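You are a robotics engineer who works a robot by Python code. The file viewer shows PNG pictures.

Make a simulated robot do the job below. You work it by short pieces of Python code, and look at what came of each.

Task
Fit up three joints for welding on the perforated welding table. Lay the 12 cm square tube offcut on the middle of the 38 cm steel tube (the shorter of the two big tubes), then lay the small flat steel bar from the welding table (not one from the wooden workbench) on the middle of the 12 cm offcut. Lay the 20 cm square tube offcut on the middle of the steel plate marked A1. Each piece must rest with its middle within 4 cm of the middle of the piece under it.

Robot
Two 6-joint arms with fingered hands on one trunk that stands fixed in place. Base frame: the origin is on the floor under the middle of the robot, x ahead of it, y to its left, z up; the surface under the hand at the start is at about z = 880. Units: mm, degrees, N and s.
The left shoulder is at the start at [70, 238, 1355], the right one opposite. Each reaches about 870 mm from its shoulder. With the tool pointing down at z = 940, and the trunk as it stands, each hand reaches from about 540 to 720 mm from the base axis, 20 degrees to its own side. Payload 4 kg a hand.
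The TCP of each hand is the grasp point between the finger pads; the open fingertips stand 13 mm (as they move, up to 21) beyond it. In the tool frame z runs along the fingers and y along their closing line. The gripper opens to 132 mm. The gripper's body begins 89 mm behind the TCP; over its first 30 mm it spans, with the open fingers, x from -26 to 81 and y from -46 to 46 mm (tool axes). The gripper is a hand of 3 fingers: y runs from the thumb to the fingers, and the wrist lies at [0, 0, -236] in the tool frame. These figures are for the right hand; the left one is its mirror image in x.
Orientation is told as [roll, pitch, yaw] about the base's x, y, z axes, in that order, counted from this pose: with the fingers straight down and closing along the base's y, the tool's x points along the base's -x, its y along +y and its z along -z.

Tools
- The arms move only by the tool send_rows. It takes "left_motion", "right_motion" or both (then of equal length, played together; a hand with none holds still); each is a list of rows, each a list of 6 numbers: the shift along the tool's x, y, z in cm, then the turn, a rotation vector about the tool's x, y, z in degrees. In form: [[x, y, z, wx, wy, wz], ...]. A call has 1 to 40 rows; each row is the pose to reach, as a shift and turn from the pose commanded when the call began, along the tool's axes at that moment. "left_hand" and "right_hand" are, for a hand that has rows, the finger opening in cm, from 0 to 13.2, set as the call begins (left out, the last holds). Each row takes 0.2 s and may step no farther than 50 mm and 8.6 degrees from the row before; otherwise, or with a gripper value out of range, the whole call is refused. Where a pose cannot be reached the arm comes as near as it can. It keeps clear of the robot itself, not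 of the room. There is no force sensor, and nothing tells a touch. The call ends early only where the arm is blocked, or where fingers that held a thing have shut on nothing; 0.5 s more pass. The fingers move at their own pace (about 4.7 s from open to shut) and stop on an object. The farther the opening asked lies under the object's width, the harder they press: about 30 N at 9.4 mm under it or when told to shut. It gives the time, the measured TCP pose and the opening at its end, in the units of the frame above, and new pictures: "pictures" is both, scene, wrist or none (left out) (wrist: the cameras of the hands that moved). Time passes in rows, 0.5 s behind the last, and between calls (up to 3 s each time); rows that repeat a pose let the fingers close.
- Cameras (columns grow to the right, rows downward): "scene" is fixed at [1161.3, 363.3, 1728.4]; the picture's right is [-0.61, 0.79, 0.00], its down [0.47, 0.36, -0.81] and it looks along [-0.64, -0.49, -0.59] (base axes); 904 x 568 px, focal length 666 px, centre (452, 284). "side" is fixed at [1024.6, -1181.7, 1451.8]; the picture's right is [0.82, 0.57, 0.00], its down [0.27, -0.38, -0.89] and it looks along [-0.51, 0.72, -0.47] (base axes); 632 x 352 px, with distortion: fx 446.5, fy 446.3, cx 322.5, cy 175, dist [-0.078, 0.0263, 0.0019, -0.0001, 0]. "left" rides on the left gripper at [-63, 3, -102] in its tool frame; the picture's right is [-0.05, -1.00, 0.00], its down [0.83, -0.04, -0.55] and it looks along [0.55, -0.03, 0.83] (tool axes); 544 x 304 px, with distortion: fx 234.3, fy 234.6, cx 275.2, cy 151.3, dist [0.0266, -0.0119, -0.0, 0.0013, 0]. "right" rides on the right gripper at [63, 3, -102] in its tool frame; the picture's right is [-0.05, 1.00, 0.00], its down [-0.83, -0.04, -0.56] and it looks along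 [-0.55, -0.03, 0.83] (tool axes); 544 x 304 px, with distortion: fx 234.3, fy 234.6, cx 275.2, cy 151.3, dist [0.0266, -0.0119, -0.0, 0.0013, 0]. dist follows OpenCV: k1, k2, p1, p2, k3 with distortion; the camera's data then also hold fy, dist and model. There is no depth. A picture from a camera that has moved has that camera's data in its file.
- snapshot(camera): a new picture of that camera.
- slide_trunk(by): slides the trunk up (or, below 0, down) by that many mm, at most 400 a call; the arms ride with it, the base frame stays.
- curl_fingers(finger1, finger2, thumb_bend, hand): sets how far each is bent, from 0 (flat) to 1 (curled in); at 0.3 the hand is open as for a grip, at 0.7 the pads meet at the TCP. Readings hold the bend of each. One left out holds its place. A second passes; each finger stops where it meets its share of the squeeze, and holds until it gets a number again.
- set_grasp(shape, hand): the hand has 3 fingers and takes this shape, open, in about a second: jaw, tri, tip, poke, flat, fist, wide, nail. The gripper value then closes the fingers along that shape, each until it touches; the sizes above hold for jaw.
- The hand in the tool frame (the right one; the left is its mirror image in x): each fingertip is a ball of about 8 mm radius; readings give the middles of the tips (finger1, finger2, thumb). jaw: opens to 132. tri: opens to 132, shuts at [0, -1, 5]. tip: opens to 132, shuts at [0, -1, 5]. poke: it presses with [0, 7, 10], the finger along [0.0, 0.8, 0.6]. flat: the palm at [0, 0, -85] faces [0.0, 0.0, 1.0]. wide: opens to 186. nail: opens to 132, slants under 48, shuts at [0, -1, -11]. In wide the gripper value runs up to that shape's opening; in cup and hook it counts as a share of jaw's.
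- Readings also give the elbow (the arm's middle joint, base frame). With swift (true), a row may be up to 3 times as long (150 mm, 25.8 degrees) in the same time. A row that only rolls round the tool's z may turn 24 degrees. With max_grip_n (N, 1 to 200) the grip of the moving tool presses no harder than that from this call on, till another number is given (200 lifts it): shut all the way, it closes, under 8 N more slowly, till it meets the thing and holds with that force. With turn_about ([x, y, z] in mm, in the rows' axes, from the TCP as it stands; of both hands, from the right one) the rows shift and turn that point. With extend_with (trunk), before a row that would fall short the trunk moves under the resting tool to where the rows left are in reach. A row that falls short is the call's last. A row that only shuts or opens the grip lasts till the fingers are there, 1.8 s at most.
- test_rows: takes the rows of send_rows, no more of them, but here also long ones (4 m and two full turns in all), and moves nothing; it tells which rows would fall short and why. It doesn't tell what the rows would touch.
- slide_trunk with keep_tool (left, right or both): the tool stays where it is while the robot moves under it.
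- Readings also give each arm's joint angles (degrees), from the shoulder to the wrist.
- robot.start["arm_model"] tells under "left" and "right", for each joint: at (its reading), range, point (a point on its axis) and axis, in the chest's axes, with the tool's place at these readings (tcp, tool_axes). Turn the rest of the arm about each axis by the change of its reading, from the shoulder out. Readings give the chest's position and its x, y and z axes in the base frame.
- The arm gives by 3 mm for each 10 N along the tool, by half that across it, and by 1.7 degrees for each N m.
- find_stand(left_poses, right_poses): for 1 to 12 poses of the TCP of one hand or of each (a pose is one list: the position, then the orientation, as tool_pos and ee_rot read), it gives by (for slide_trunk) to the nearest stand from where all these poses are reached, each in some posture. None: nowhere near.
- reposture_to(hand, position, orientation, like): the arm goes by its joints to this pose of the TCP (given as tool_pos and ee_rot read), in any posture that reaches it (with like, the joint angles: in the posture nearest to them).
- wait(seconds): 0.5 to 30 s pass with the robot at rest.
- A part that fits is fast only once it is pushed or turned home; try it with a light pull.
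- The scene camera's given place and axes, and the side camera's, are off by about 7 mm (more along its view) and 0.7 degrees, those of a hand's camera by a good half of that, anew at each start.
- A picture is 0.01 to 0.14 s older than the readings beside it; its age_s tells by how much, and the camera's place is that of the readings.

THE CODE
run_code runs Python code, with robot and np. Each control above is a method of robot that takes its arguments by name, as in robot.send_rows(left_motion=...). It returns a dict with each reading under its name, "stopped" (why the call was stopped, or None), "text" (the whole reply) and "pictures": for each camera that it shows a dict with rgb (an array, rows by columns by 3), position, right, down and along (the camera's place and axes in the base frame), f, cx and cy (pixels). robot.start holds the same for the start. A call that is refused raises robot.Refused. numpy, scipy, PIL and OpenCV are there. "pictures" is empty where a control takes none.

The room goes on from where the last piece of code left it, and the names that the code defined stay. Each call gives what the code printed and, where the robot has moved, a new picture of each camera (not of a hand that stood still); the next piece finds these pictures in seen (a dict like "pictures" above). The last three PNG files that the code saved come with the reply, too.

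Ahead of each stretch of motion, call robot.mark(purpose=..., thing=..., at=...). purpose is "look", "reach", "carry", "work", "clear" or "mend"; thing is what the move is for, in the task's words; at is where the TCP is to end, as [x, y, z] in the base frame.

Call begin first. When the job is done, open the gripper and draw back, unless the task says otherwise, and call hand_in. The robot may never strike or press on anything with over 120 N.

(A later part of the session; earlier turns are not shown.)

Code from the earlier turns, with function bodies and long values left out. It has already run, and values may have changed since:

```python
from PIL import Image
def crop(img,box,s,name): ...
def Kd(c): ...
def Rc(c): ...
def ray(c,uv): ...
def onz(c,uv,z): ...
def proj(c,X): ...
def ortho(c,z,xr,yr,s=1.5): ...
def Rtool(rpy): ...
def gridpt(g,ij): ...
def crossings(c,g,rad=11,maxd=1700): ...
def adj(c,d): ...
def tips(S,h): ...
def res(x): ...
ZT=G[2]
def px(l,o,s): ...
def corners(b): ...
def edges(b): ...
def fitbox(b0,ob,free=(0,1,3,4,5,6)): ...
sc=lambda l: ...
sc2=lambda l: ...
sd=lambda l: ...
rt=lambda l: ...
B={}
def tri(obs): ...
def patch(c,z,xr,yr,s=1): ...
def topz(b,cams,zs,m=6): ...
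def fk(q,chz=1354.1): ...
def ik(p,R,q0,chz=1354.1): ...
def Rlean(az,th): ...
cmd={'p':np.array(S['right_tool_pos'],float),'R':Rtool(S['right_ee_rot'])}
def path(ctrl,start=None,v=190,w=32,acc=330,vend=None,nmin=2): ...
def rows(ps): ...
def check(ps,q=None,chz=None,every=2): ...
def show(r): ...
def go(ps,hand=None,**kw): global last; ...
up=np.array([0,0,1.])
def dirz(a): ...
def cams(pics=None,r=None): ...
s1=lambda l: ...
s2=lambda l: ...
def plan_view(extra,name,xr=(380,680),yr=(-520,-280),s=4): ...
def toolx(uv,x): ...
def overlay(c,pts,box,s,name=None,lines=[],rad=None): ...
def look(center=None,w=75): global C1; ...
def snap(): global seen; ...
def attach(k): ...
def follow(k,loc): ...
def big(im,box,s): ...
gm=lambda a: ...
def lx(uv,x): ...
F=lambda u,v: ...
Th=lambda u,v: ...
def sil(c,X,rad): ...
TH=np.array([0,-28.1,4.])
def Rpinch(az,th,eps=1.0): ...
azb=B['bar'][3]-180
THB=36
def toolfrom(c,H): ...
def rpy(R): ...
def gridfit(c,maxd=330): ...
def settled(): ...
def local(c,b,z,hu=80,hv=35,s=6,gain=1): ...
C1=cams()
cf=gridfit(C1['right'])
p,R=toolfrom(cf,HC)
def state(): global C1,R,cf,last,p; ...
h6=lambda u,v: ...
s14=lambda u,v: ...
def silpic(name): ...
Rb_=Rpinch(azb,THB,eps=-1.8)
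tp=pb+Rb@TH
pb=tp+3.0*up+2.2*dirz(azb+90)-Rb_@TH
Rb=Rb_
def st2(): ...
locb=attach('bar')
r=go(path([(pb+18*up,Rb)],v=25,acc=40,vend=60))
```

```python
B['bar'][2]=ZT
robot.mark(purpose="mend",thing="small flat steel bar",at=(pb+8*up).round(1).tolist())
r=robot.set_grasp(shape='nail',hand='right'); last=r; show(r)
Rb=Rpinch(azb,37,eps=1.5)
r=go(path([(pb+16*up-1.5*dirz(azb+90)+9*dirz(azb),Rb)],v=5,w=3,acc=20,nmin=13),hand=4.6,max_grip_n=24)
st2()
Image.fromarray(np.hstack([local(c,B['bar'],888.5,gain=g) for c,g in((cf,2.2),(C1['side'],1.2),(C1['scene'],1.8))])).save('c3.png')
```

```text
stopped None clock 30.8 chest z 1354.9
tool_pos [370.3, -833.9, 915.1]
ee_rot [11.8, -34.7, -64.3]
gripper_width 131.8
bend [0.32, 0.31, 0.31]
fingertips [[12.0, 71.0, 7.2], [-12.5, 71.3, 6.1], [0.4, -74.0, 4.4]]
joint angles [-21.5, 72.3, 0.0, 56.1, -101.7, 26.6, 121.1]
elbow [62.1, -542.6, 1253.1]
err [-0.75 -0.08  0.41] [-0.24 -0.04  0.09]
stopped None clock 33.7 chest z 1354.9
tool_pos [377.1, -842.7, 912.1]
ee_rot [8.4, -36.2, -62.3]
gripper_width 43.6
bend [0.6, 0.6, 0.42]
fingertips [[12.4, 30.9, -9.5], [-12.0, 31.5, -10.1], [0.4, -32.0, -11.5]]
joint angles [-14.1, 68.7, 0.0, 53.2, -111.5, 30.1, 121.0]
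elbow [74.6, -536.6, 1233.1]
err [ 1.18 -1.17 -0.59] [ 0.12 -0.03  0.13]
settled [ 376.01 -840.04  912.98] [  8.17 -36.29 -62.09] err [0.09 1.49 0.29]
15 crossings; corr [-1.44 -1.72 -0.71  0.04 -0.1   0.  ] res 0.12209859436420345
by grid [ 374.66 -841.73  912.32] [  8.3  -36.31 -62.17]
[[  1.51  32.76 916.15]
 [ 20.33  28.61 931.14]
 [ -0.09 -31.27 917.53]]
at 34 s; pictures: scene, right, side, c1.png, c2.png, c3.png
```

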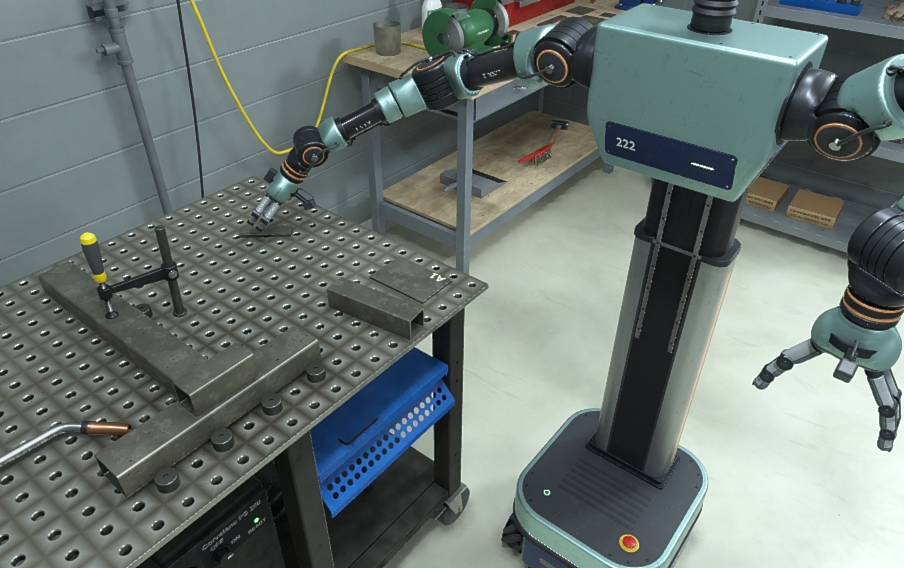

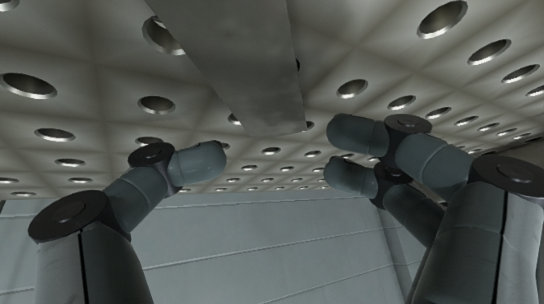

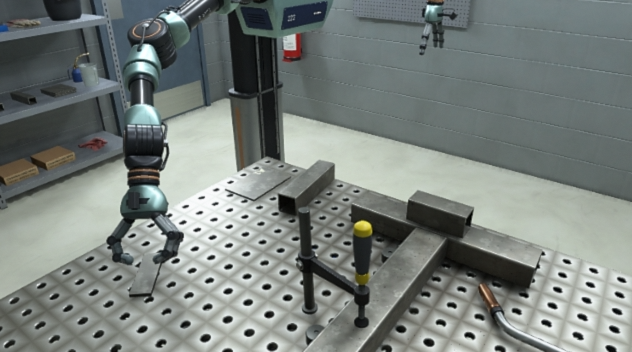

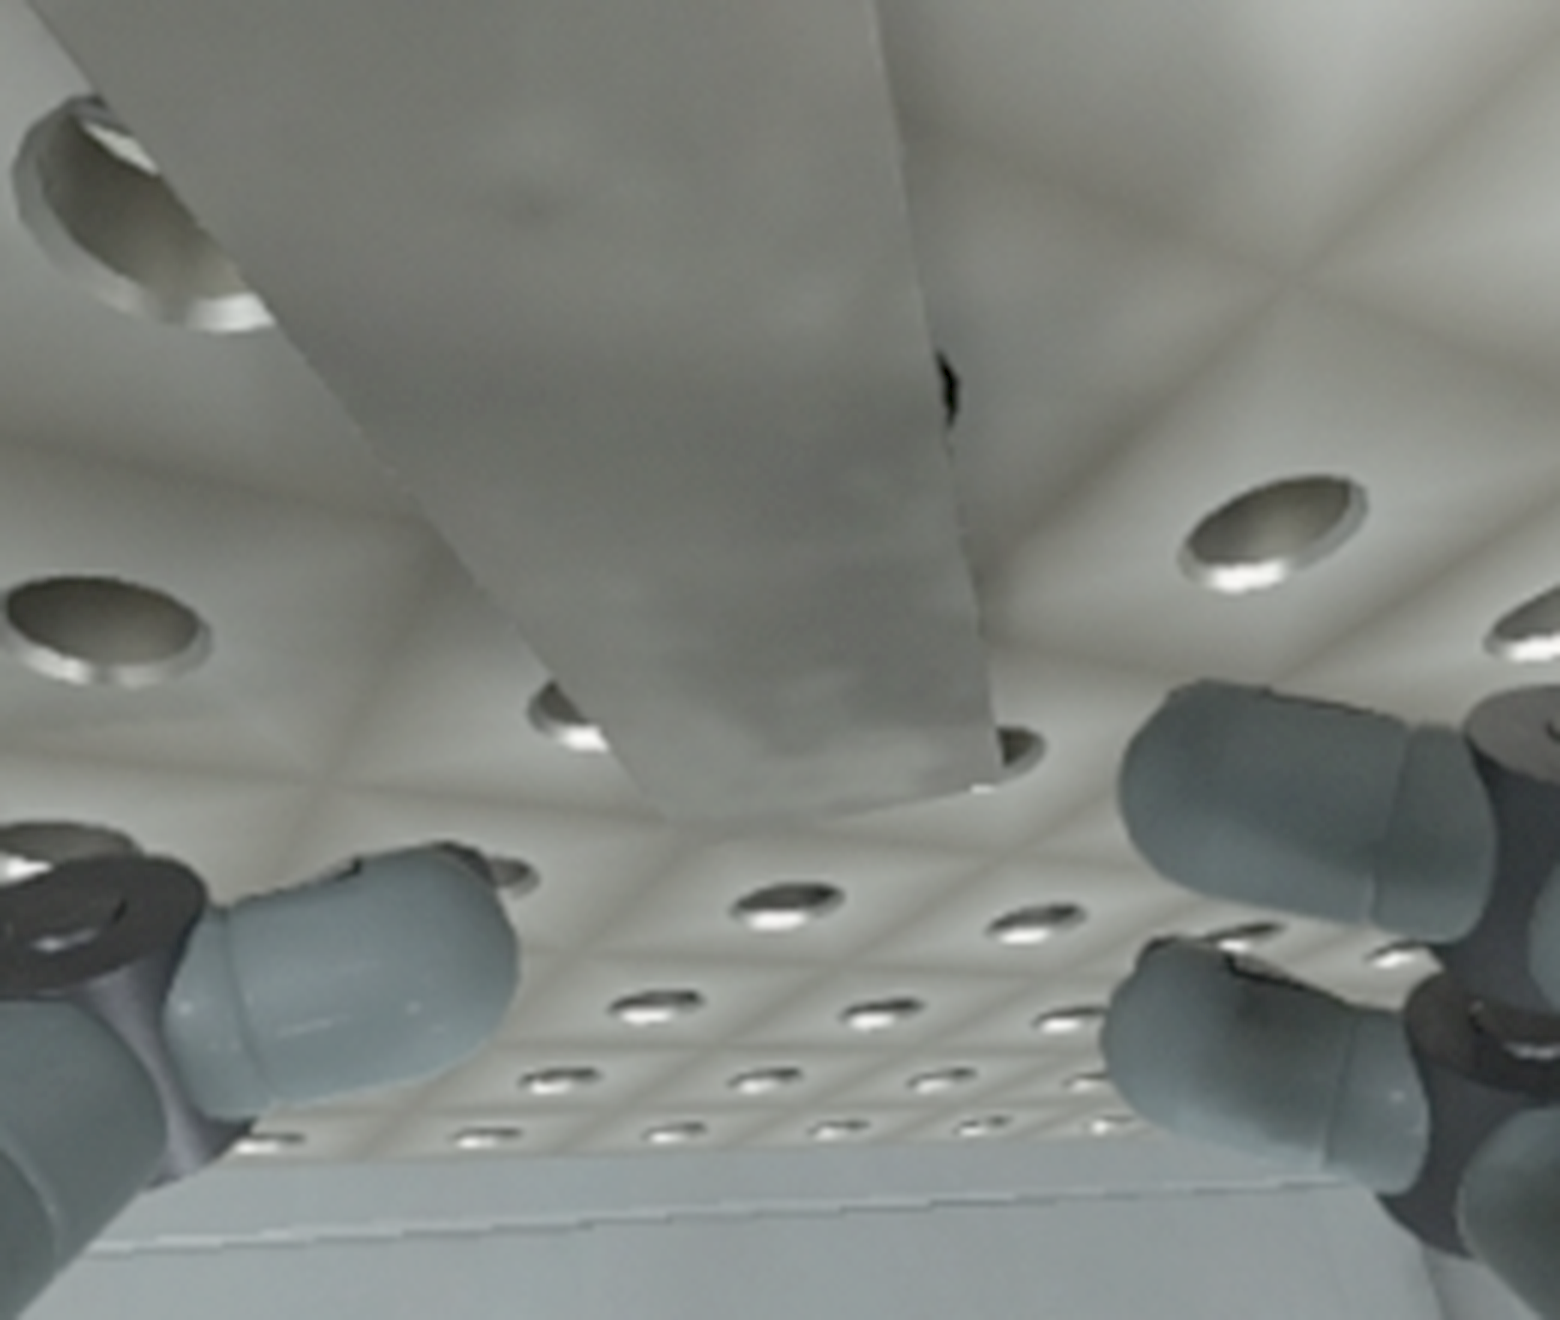

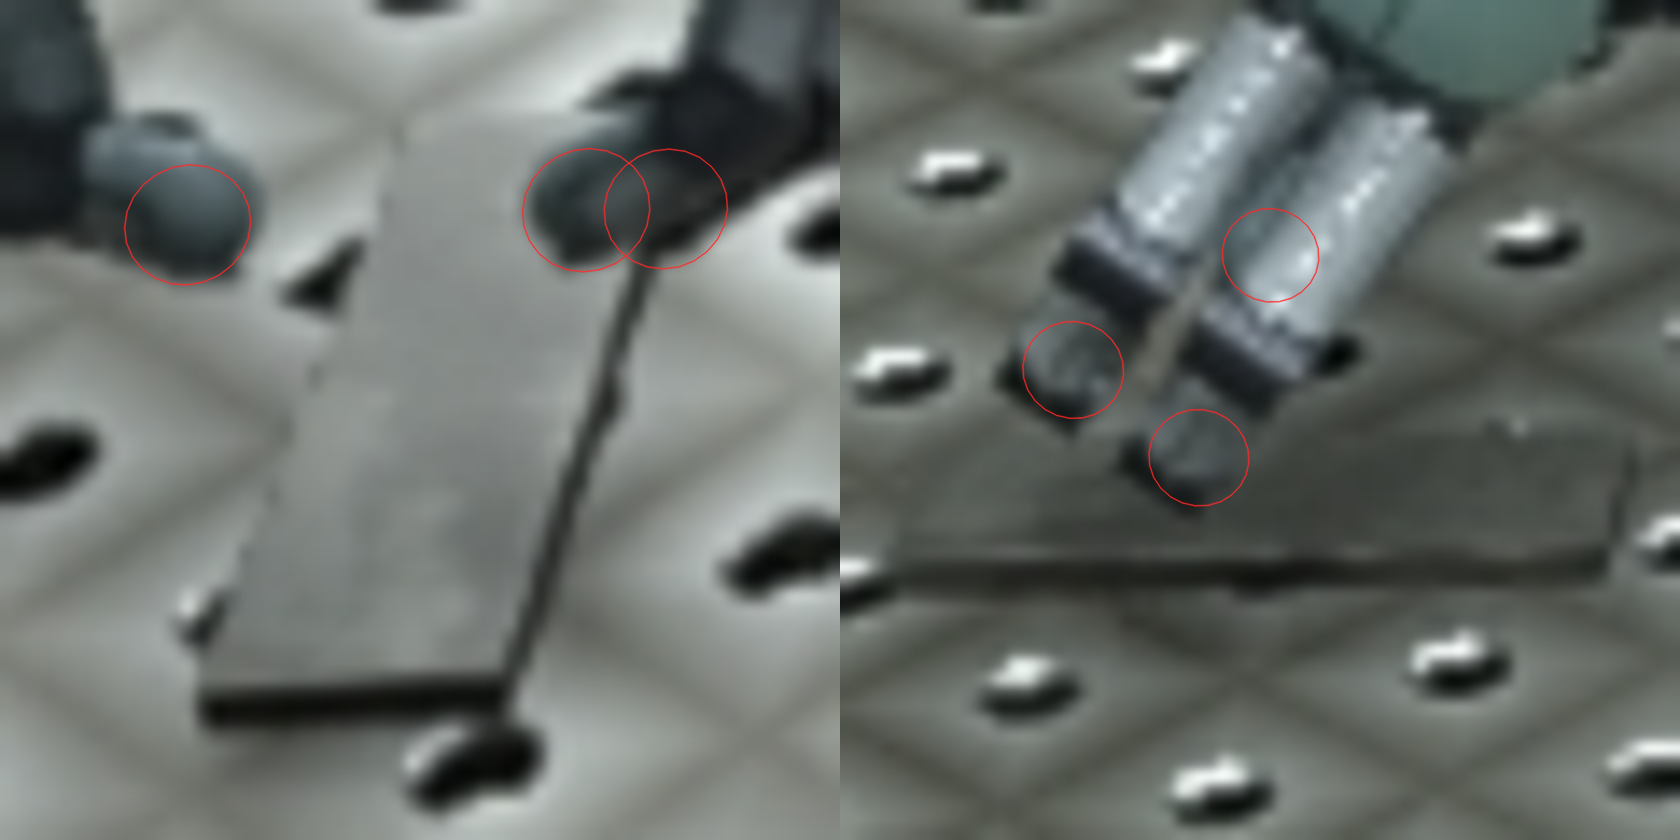

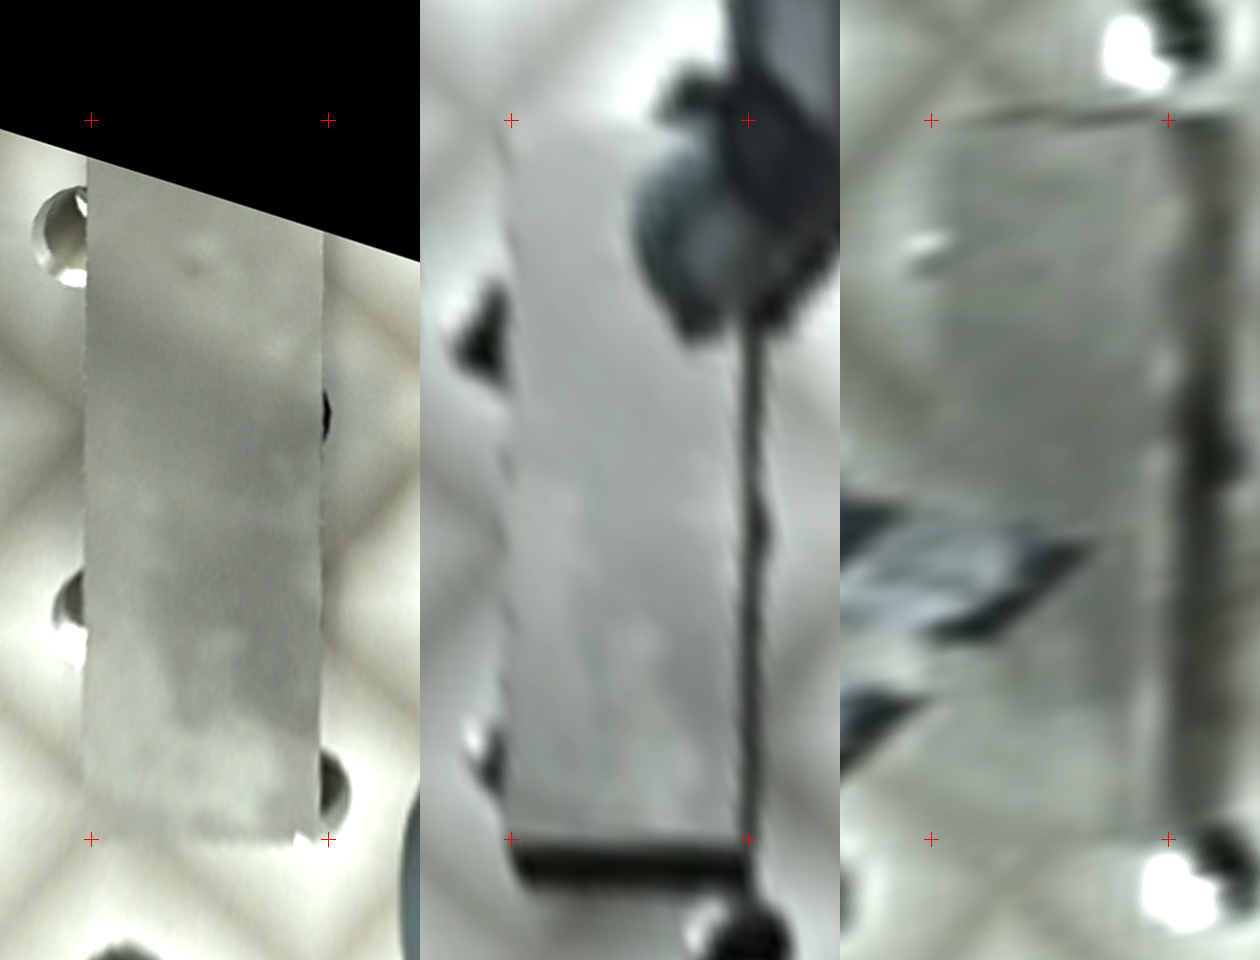

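```python
B['bar'][:2]-=0.9*dirz(azb+90)[:2]
MIDN=np.array([6.2,-0.5,-10.6]); tp=cmd['p']+cmd['R']@MIDN
Rb=Rpinch(azb,37,eps=0.6); pb=tp-29.8*up-2.8*dirz(azb+90)-0.4*dirz(azb)-Rb@MIDN
robot.mark(purpose="mend",thing="small flat steel bar",at=pb.round(1).tolist())
r=go(path([(pb+12*up,Rb),(pb,Rb)],v=40,acc=120,vend=20))
st2()
Image.fromarray(np.hstack([local(c,B['bar'],888.5,gain=g) for c,g in((cf,2.2),(C1['side'],1.2),(C1['scene'],1.8))])).save('c3.png')
```

```text
stopped None clock 35.6 chest z 1355.5
tool_pos [372.1, -843.1, 883.3]
ee_rot [9.2, -36.0, -62.7]
gripper_width 43.7
bend [0.6, 0.6, 0.42]
fingertips [[12.6, 31.3, -11.2], [-12.0, 31.5, -10.1], [0.4, -32.0, -11.5]]
joint angles [-6.2, 62.8, 0.0, 45.5, -111.1, 29.9, 110.8]
elbow [83.2, -521.6, 1206.2]
err [-1.52 -0.06  0.42] [-0.    0.16  0.2 ]
settled [ 371.95 -841.79  882.9 ] [  9.19 -36.   -62.65] err [-1.67  1.25  0.02]
10 crossings; corr [ 0.25 -1.16  1.04 -0.01 -0.   -0.08] res 0.06557048876363396
by grid [ 372.07 -843.04  883.96] [  9.19 -36.01 -62.73]
[[ -0.32  31.22 889.54]
 [ 19.64  26.44 903.15]
 [ -0.84 -33.24 888.77]]
at 36 s; pictures: scene, right, side, c1.png, c2.png, c3.png
```

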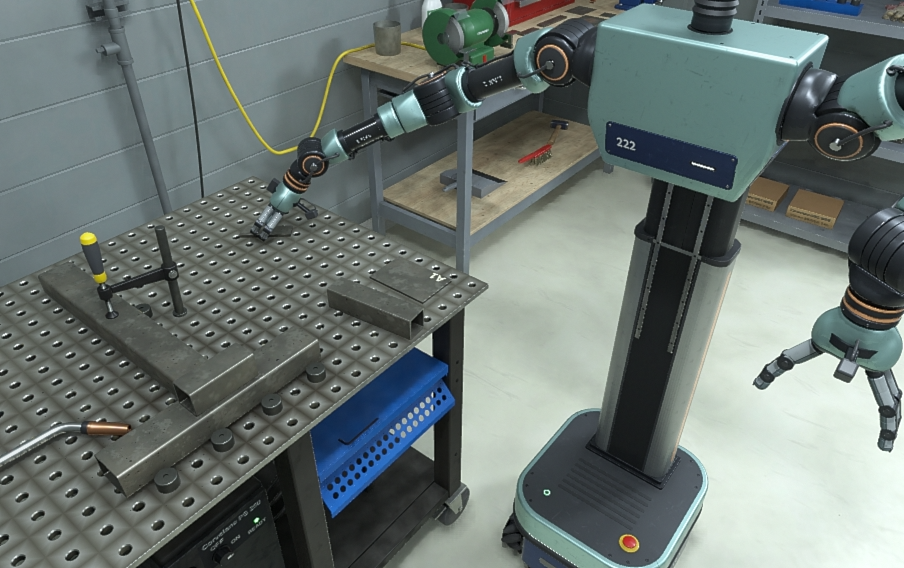

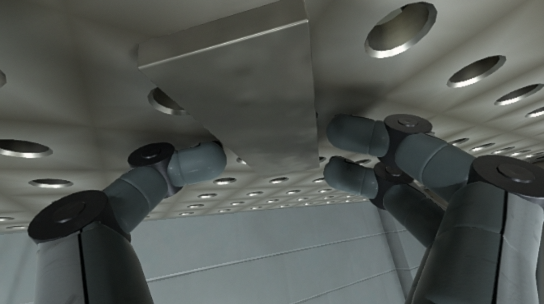

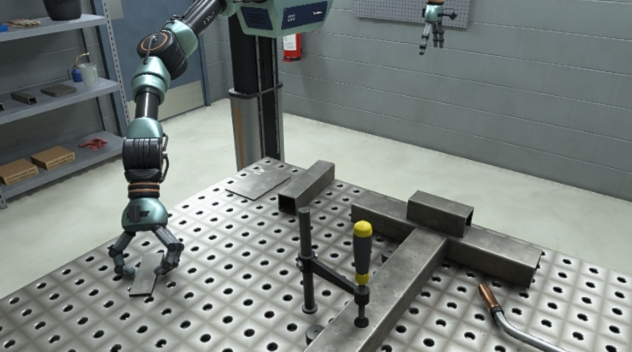

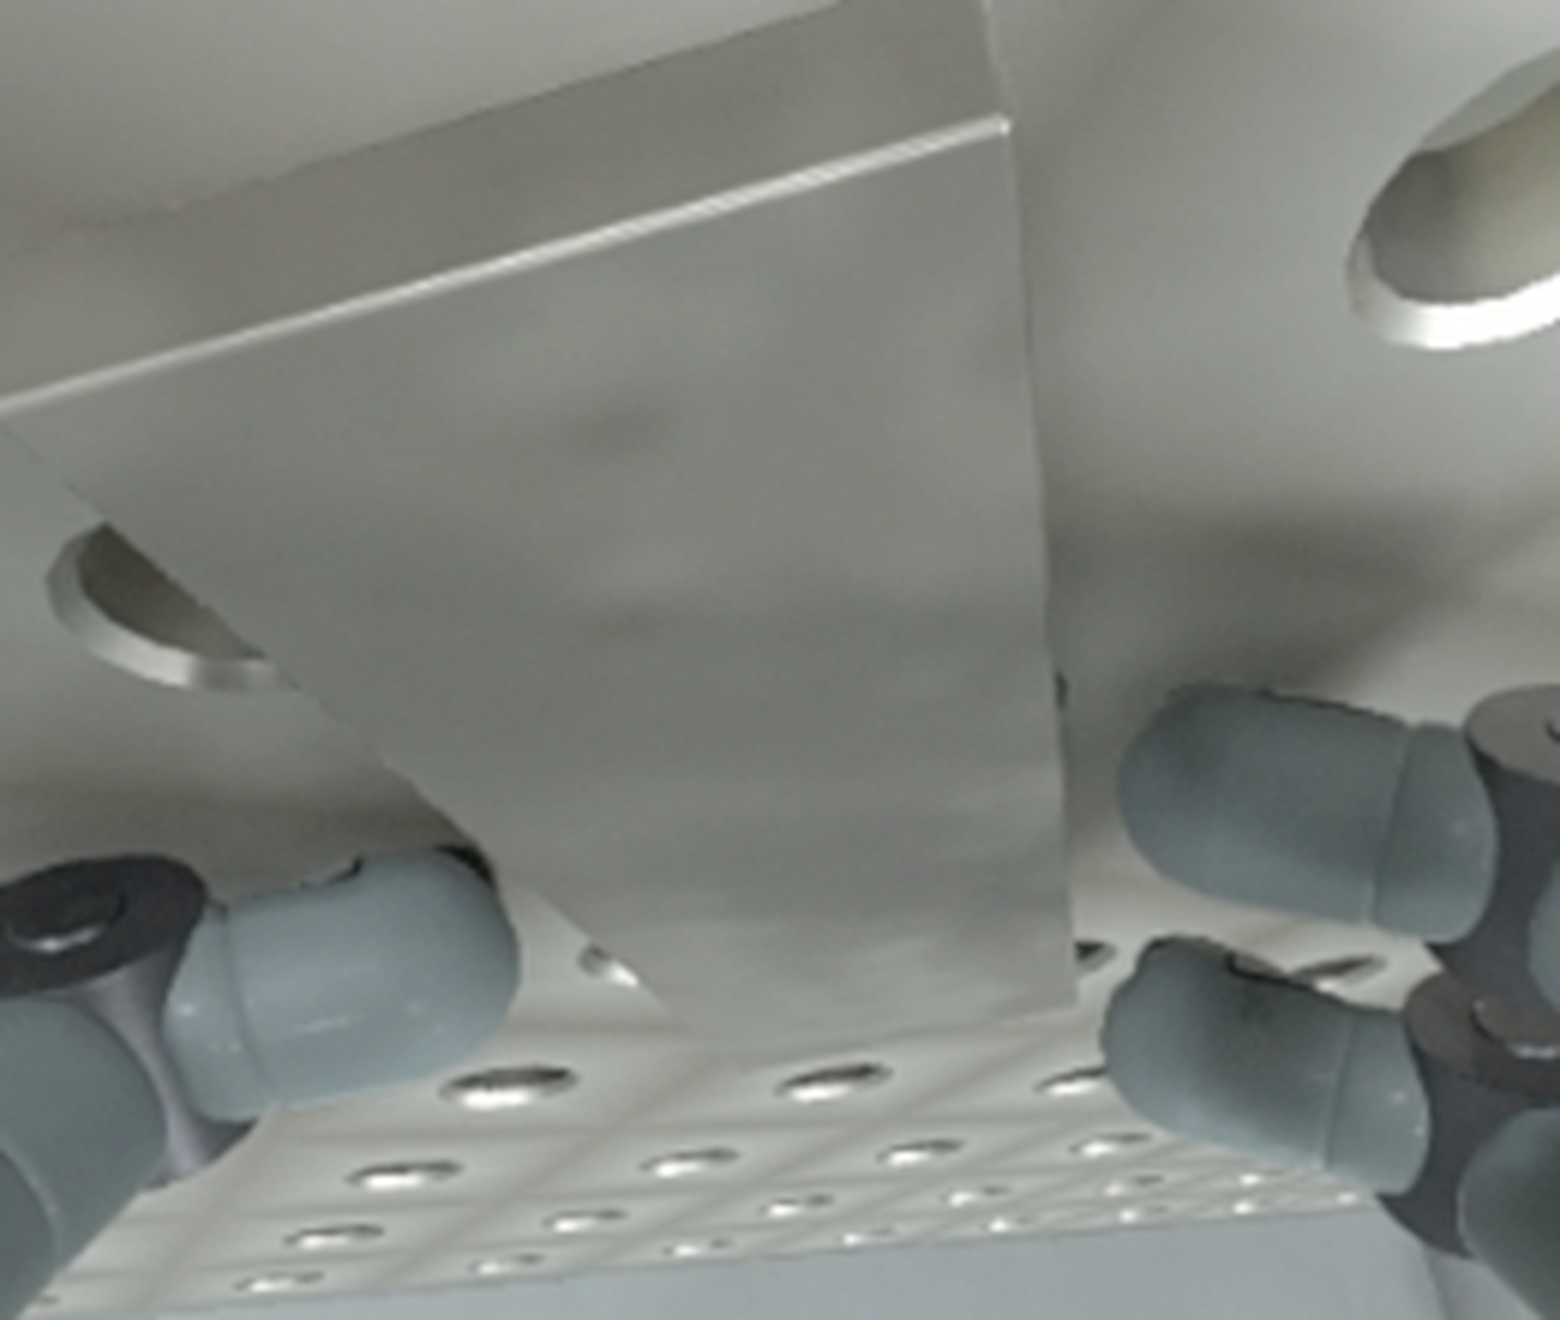

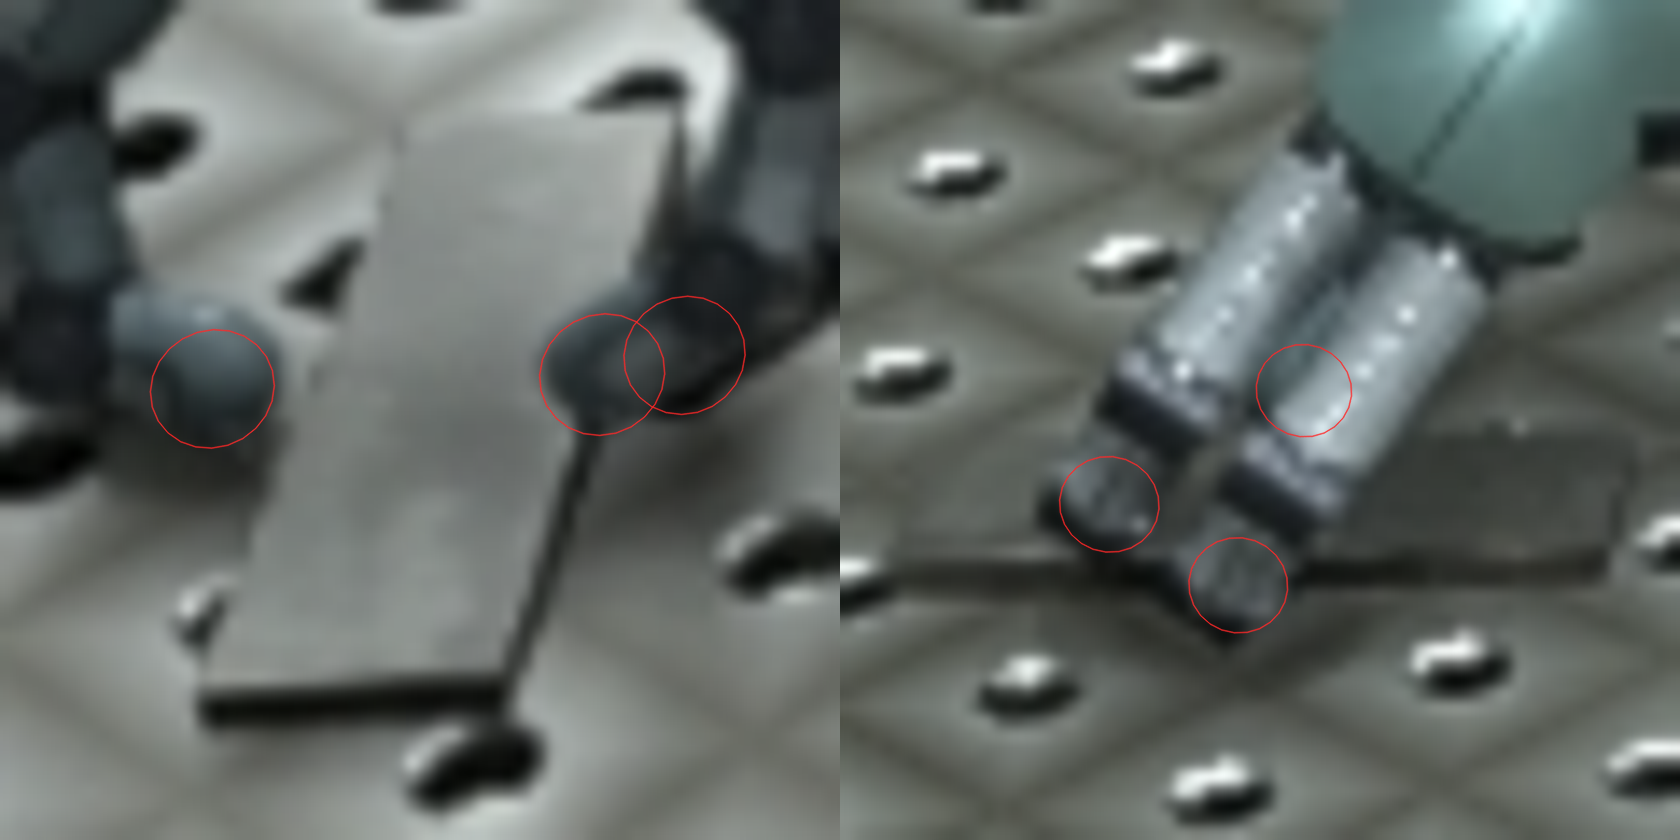

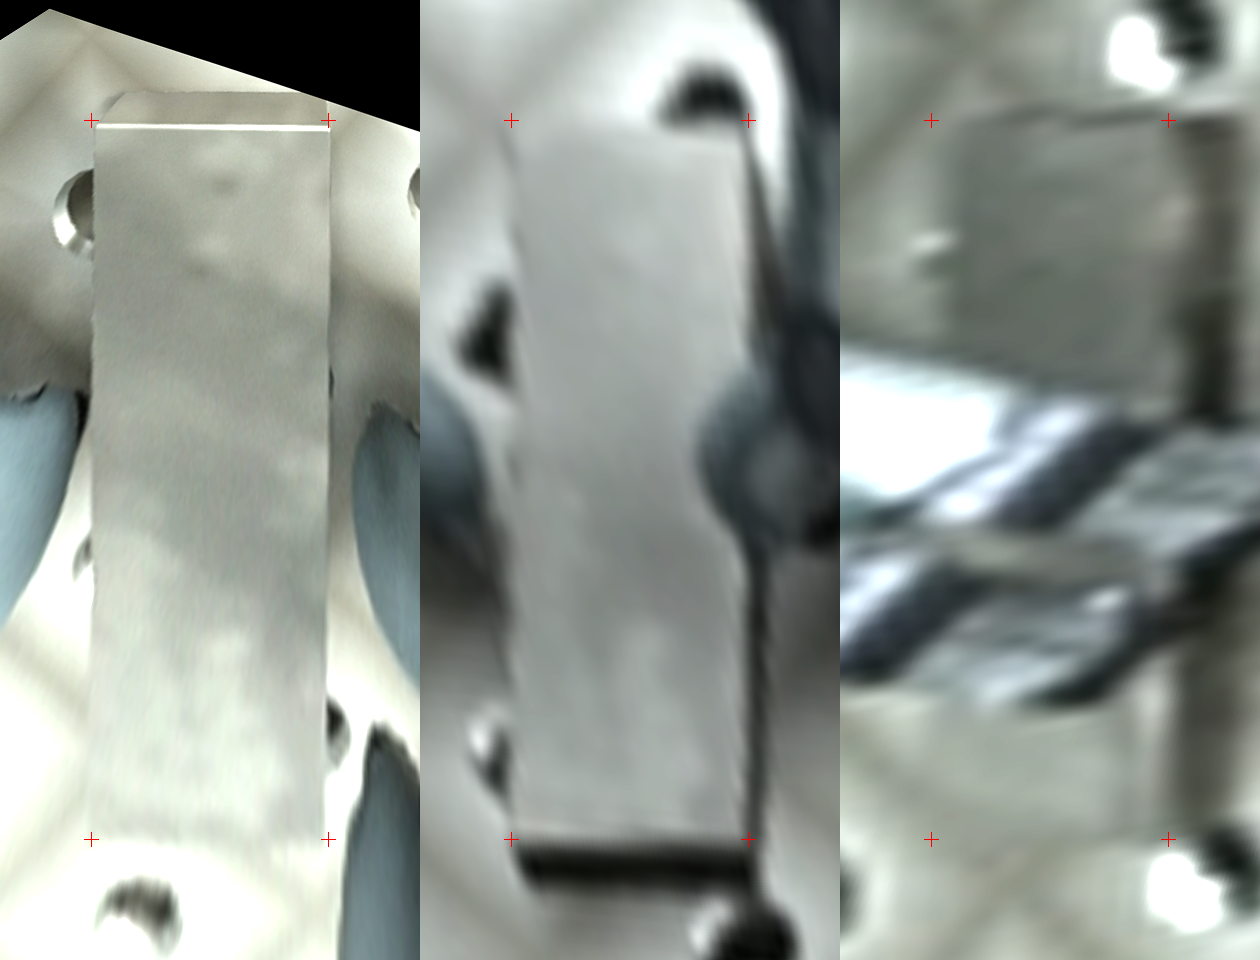

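```python
tp=cmd['p']+cmd['R']@MIDN
Rb=Rpinch(azb,37,eps=-0.5); pb=tp-2.5*up+0.5*dirz(azb+90)+0.8*dirz(azb)-Rb@MIDN
robot.mark(purpose="mend",thing="small flat steel bar",at=pb.round(1).tolist())
r=go([(pb,Rb)])
r=go([(pb,Rb)],hand=2.4,max_grip_n=20)
st2(); grip_img=seen['right']['rgb'].copy()
Image.fromarray(np.hstack([local(c,B['bar'],888.5,gain=g) for c,g in((cf,2.2),(C1['side'],1.2),(C1['scene'],1.8))])).save('c3.png')
```

```text
stopped None clock 36.4 chest z 1355.5
tool_pos [372.3, -843.4, 883.4]
ee_rot [10.0, -36.0, -63.6]
gripper_width 44.5
bend [0.59, 0.6, 0.42]
fingertips [[12.6, 31.3, -11.2], [-12.0, 31.5, -10.1], [0.4, -32.0, -11.5]]
joint angles [-5.5, 62.5, 0.0, 44.7, -110.2, 29.7, 109.8]
elbow [84.8, -521.1, 1205.7]
err [-2.3  -0.15  3.03] [-0.44  0.4  -0.23]
stopped None clock 37.7 chest z 1354.6
tool_pos [372.2, -843.4, 883.1]
ee_rot [10.5, -35.9, -63.9]
gripper_width 27.1
bend [0.64, 0.74, 0.48]
fingertips [[11.7, 25.8, -10.3], [-12.3, 11.5, -15.2], [-0.1, -24.8, -11.8]]
joint angles [-5.7, 62.6, 0.0, 44.7, -109.4, 29.6, 109.5]
elbow [85.0, -522.1, 1206.1]
err [-2.4  -0.15  2.73] [-0.17  0.09 -0.24]
settled [ 372.03 -842.1   882.72] [ 10.49 -35.93 -63.81] err [-2.57  1.15  2.36]
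9 crossings; corr [-0.12 -0.74  1.02 -0.04 -0.   -0.04] res 0.054788242866905534
by grid [ 371.84 -842.91  883.8 ] [ 10.47 -35.96 -63.84]
[[ -0.03  25.56 888.93]
 [ 13.4    6.28 904.82]
 [  0.07 -26.41 889.6 ]]
at 38 s; pictures: scene, right, side, c1.png, c2.png, c3.png
```

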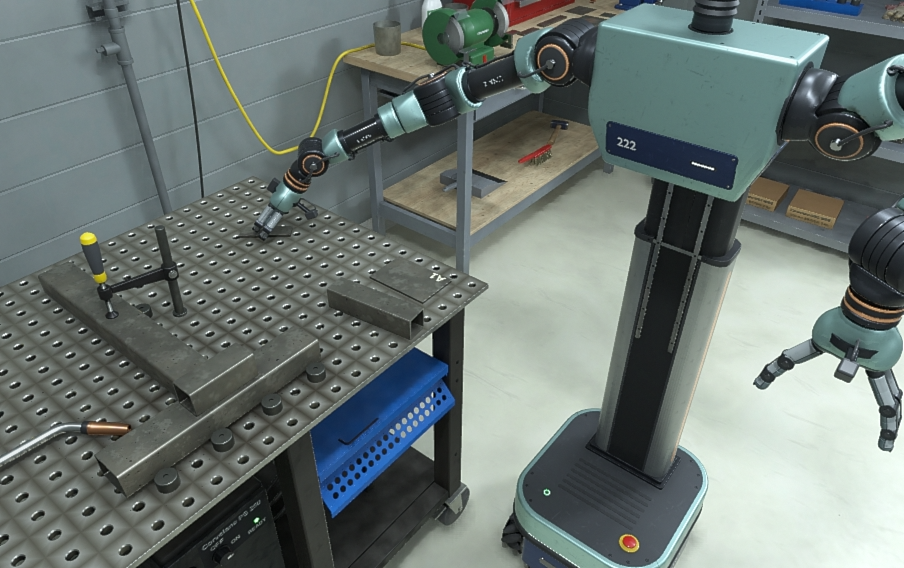

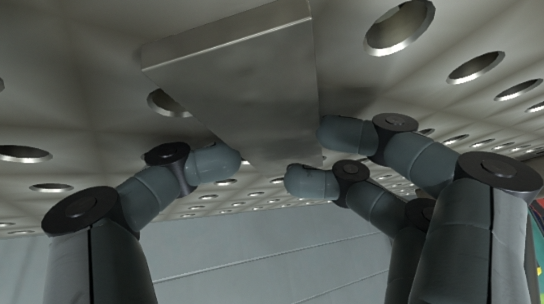

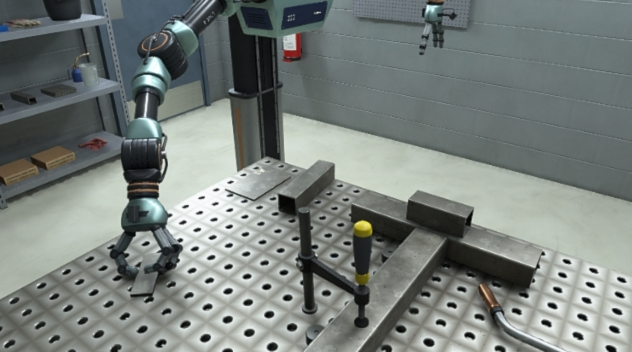

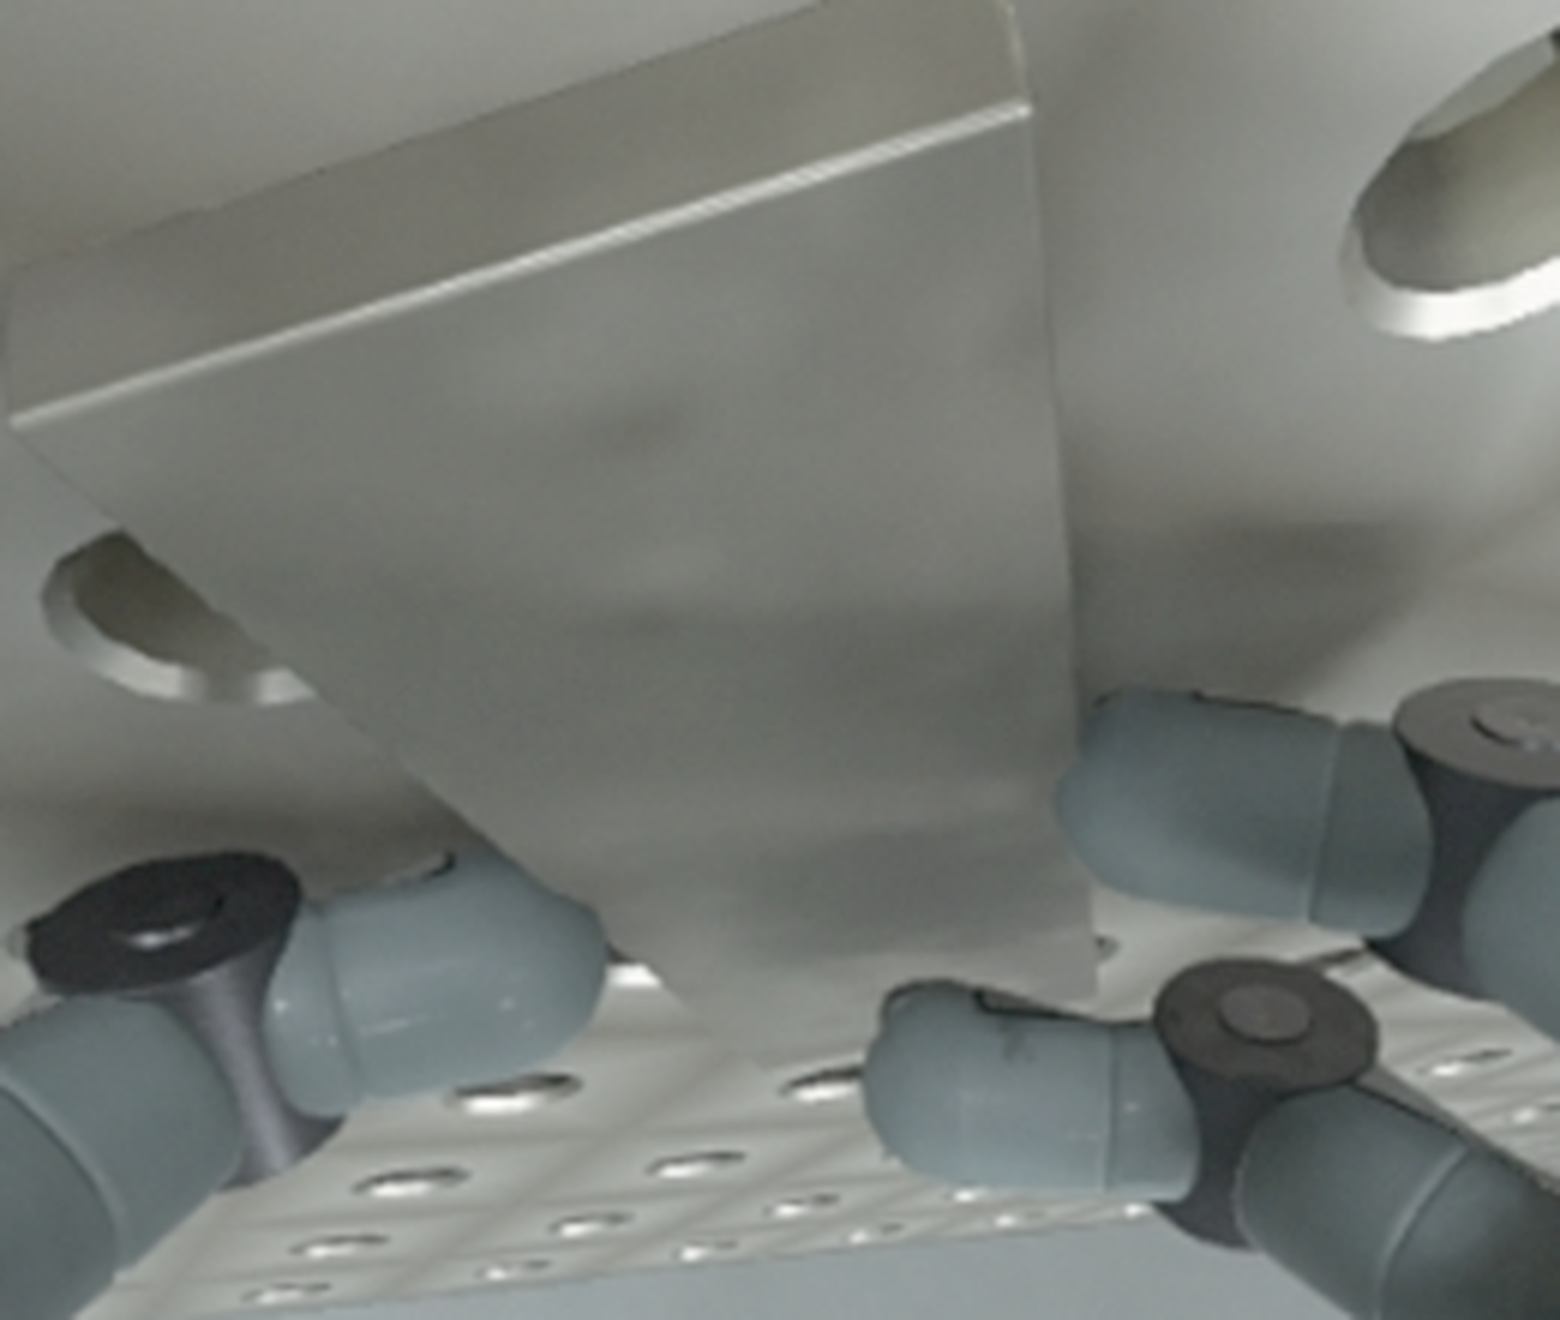

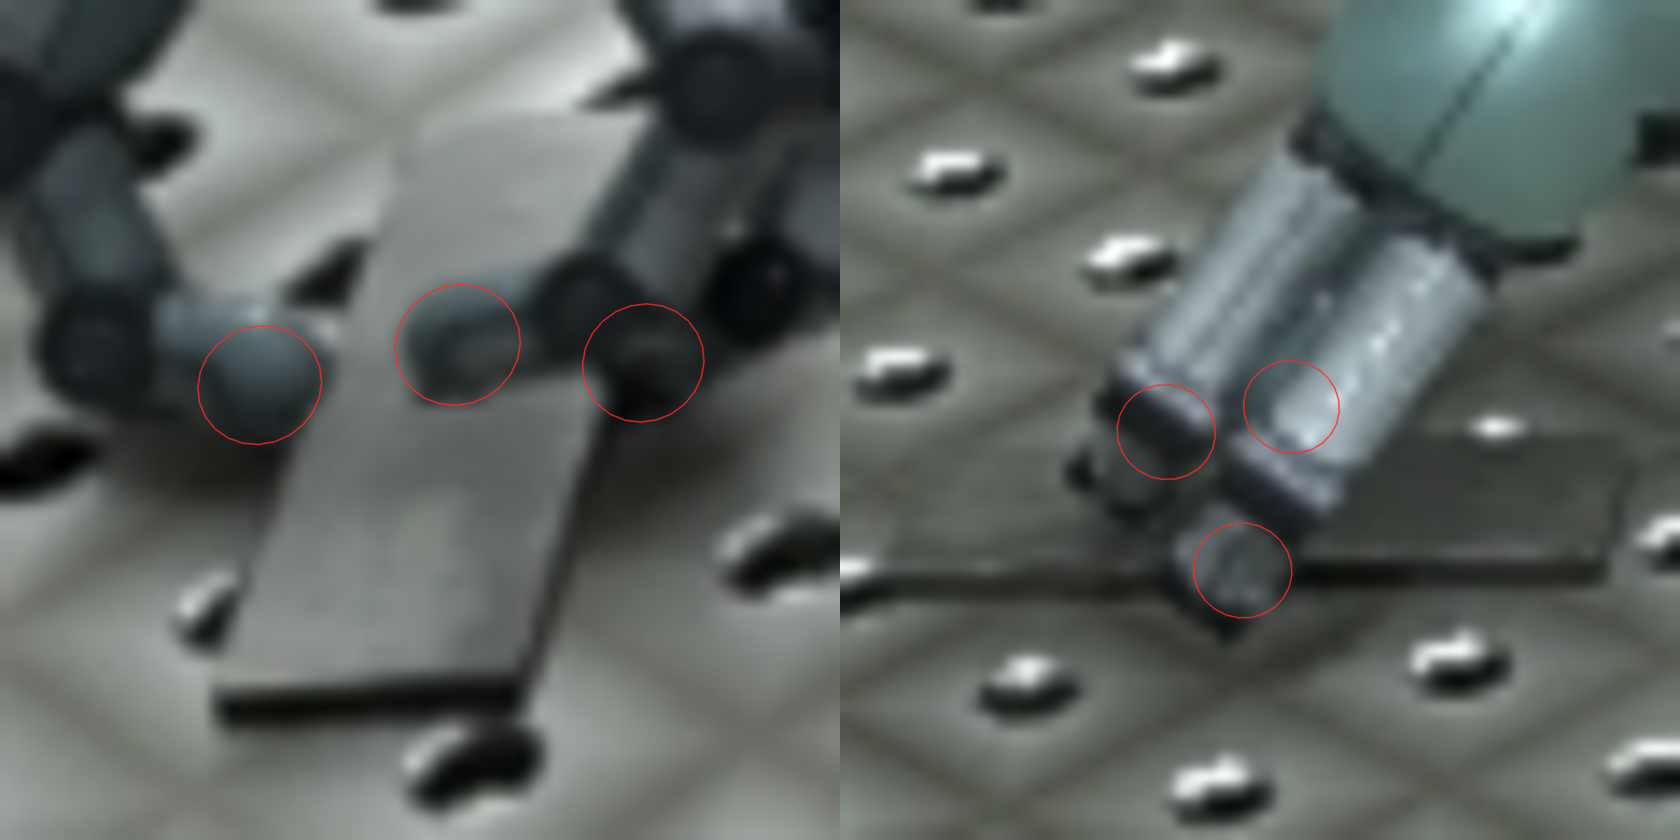

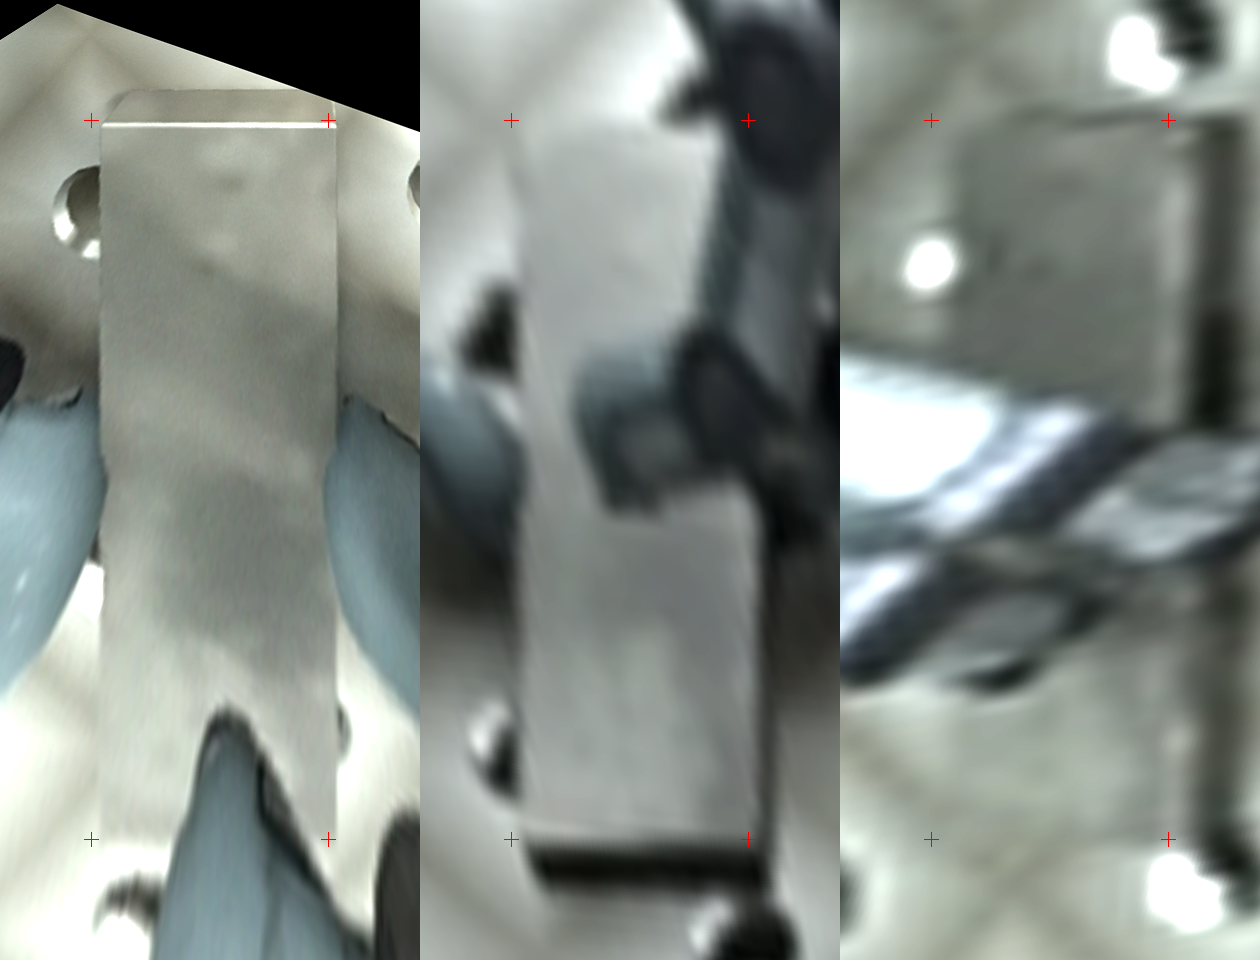

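```python
B['bar'][:2]+=1.3*dirz(azb+90)[:2]+0.5*dirz(azb)[:2]
locb=attach('bar'); Rgrip=R.copy(); pgrip=p.copy()
robot.mark(purpose="carry",thing="small flat steel bar",at=(pb+22*up).round(1).tolist())
r=go(path([(pb+22*up,Rb)],v=30,acc=50,vend=60))
st2(); follow('bar',locb); lift_img=seen['right']['rgb'].copy()
overlay(cf,[],(0,0,544,304),3,'c3.png',edges(locb@R.T+p));
```

```text
clock: 39.3
left_tool_pos: [412.0, 359.9, 1113.1]
left_ee_rot: [0.1, 0.0, 0.0]
left_gripper_width: 131.9
left_shape: jaw
left_bend: [0.3, 0.3, 0.3]
left_fingertips: [[-12.4, 73.2, 4.9], [12.1, 74.1, 4.7], [-0.4, -74.4, 3.8]]
left_joint angles: [-23.3, 136.4, 0.0, 121.9, -60.8, 46.6, -59.9]
left_elbow: [189.8, 456.5, 1557.4]
right_tool_pos: [373.0, -843.3, 902.7]
right_ee_rot: [10.6, -35.7, -64.0]
right_gripper_width: 23.4
right_shape: nail
right_bend: [0.68, 0.68, 0.52]
right_fingertips: [[12.1, 19.5, -10.8], [-12.4, 20.8, -9.9], [0.5, -21.0, -11.8]]
right_joint angles: [-11.9, 66.7, 0.0, 50.1, -107.8, 29.2, 115.6]
right_elbow: [73.1, -531.5, 1225.9]
right joints allow a turn about the tool's z of: [50.0, -290.0]
trunk travel left (down, up): [-801.0, 139.0]
chest position: [1.8, -1.1, 1354.5]
chest axes: [[1.0, 0.0, -0.0016], [0.0, 1.0, 0.0007], [0.0016, -0.0007, 1.0]]
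stopped in row 6 (right hand): the held thing left the tool; the commanded pose is now the measured one
stopped stopped in row 6 (right hand): the held thing left the tool; the commanded pose is now the measured one clock 39.3 chest z 1354.5
tool_pos [373.0, -843.3, 902.7]
ee_rot [10.6, -35.7, -64.0]
gripper_width 23.4
bend [0.68, 0.68, 0.52]
fingertips [[12.1, 19.5, -10.8], [-12.4, 20.8, -9.9], [0.5, -21.0, -11.8]]
joint angles [-11.9, 66.7, 0.0, 50.1, -107.8, 29.2, 115.6]
elbow [73.1, -531.5, 1225.9]
err [0. 0. 0.] [0. 0. 0.]
settled [ 372.68 -841.46  901.58] [ 10.59 -35.74 -63.88] err [-0.32  1.84 -1.12]
11 crossings; corr [-0.79 -0.92  0.19 -0.1  -0.03 -0.07] res 0.08778341480155265
by grid [ 371.82 -842.54  901.98] [ 10.57 -35.84 -63.94]
[[ -2.44  18.42 906.4 ]
 [ 17.44  14.33 920.22]
 [ -0.59 -23.65 907.96]]
bar [ 367.16 -832.42  898.88  131.71  119.7    39.5     7.8 ]
at 39 s; pictures: scene, right, side, c1.png, c2.png, c3.png
```

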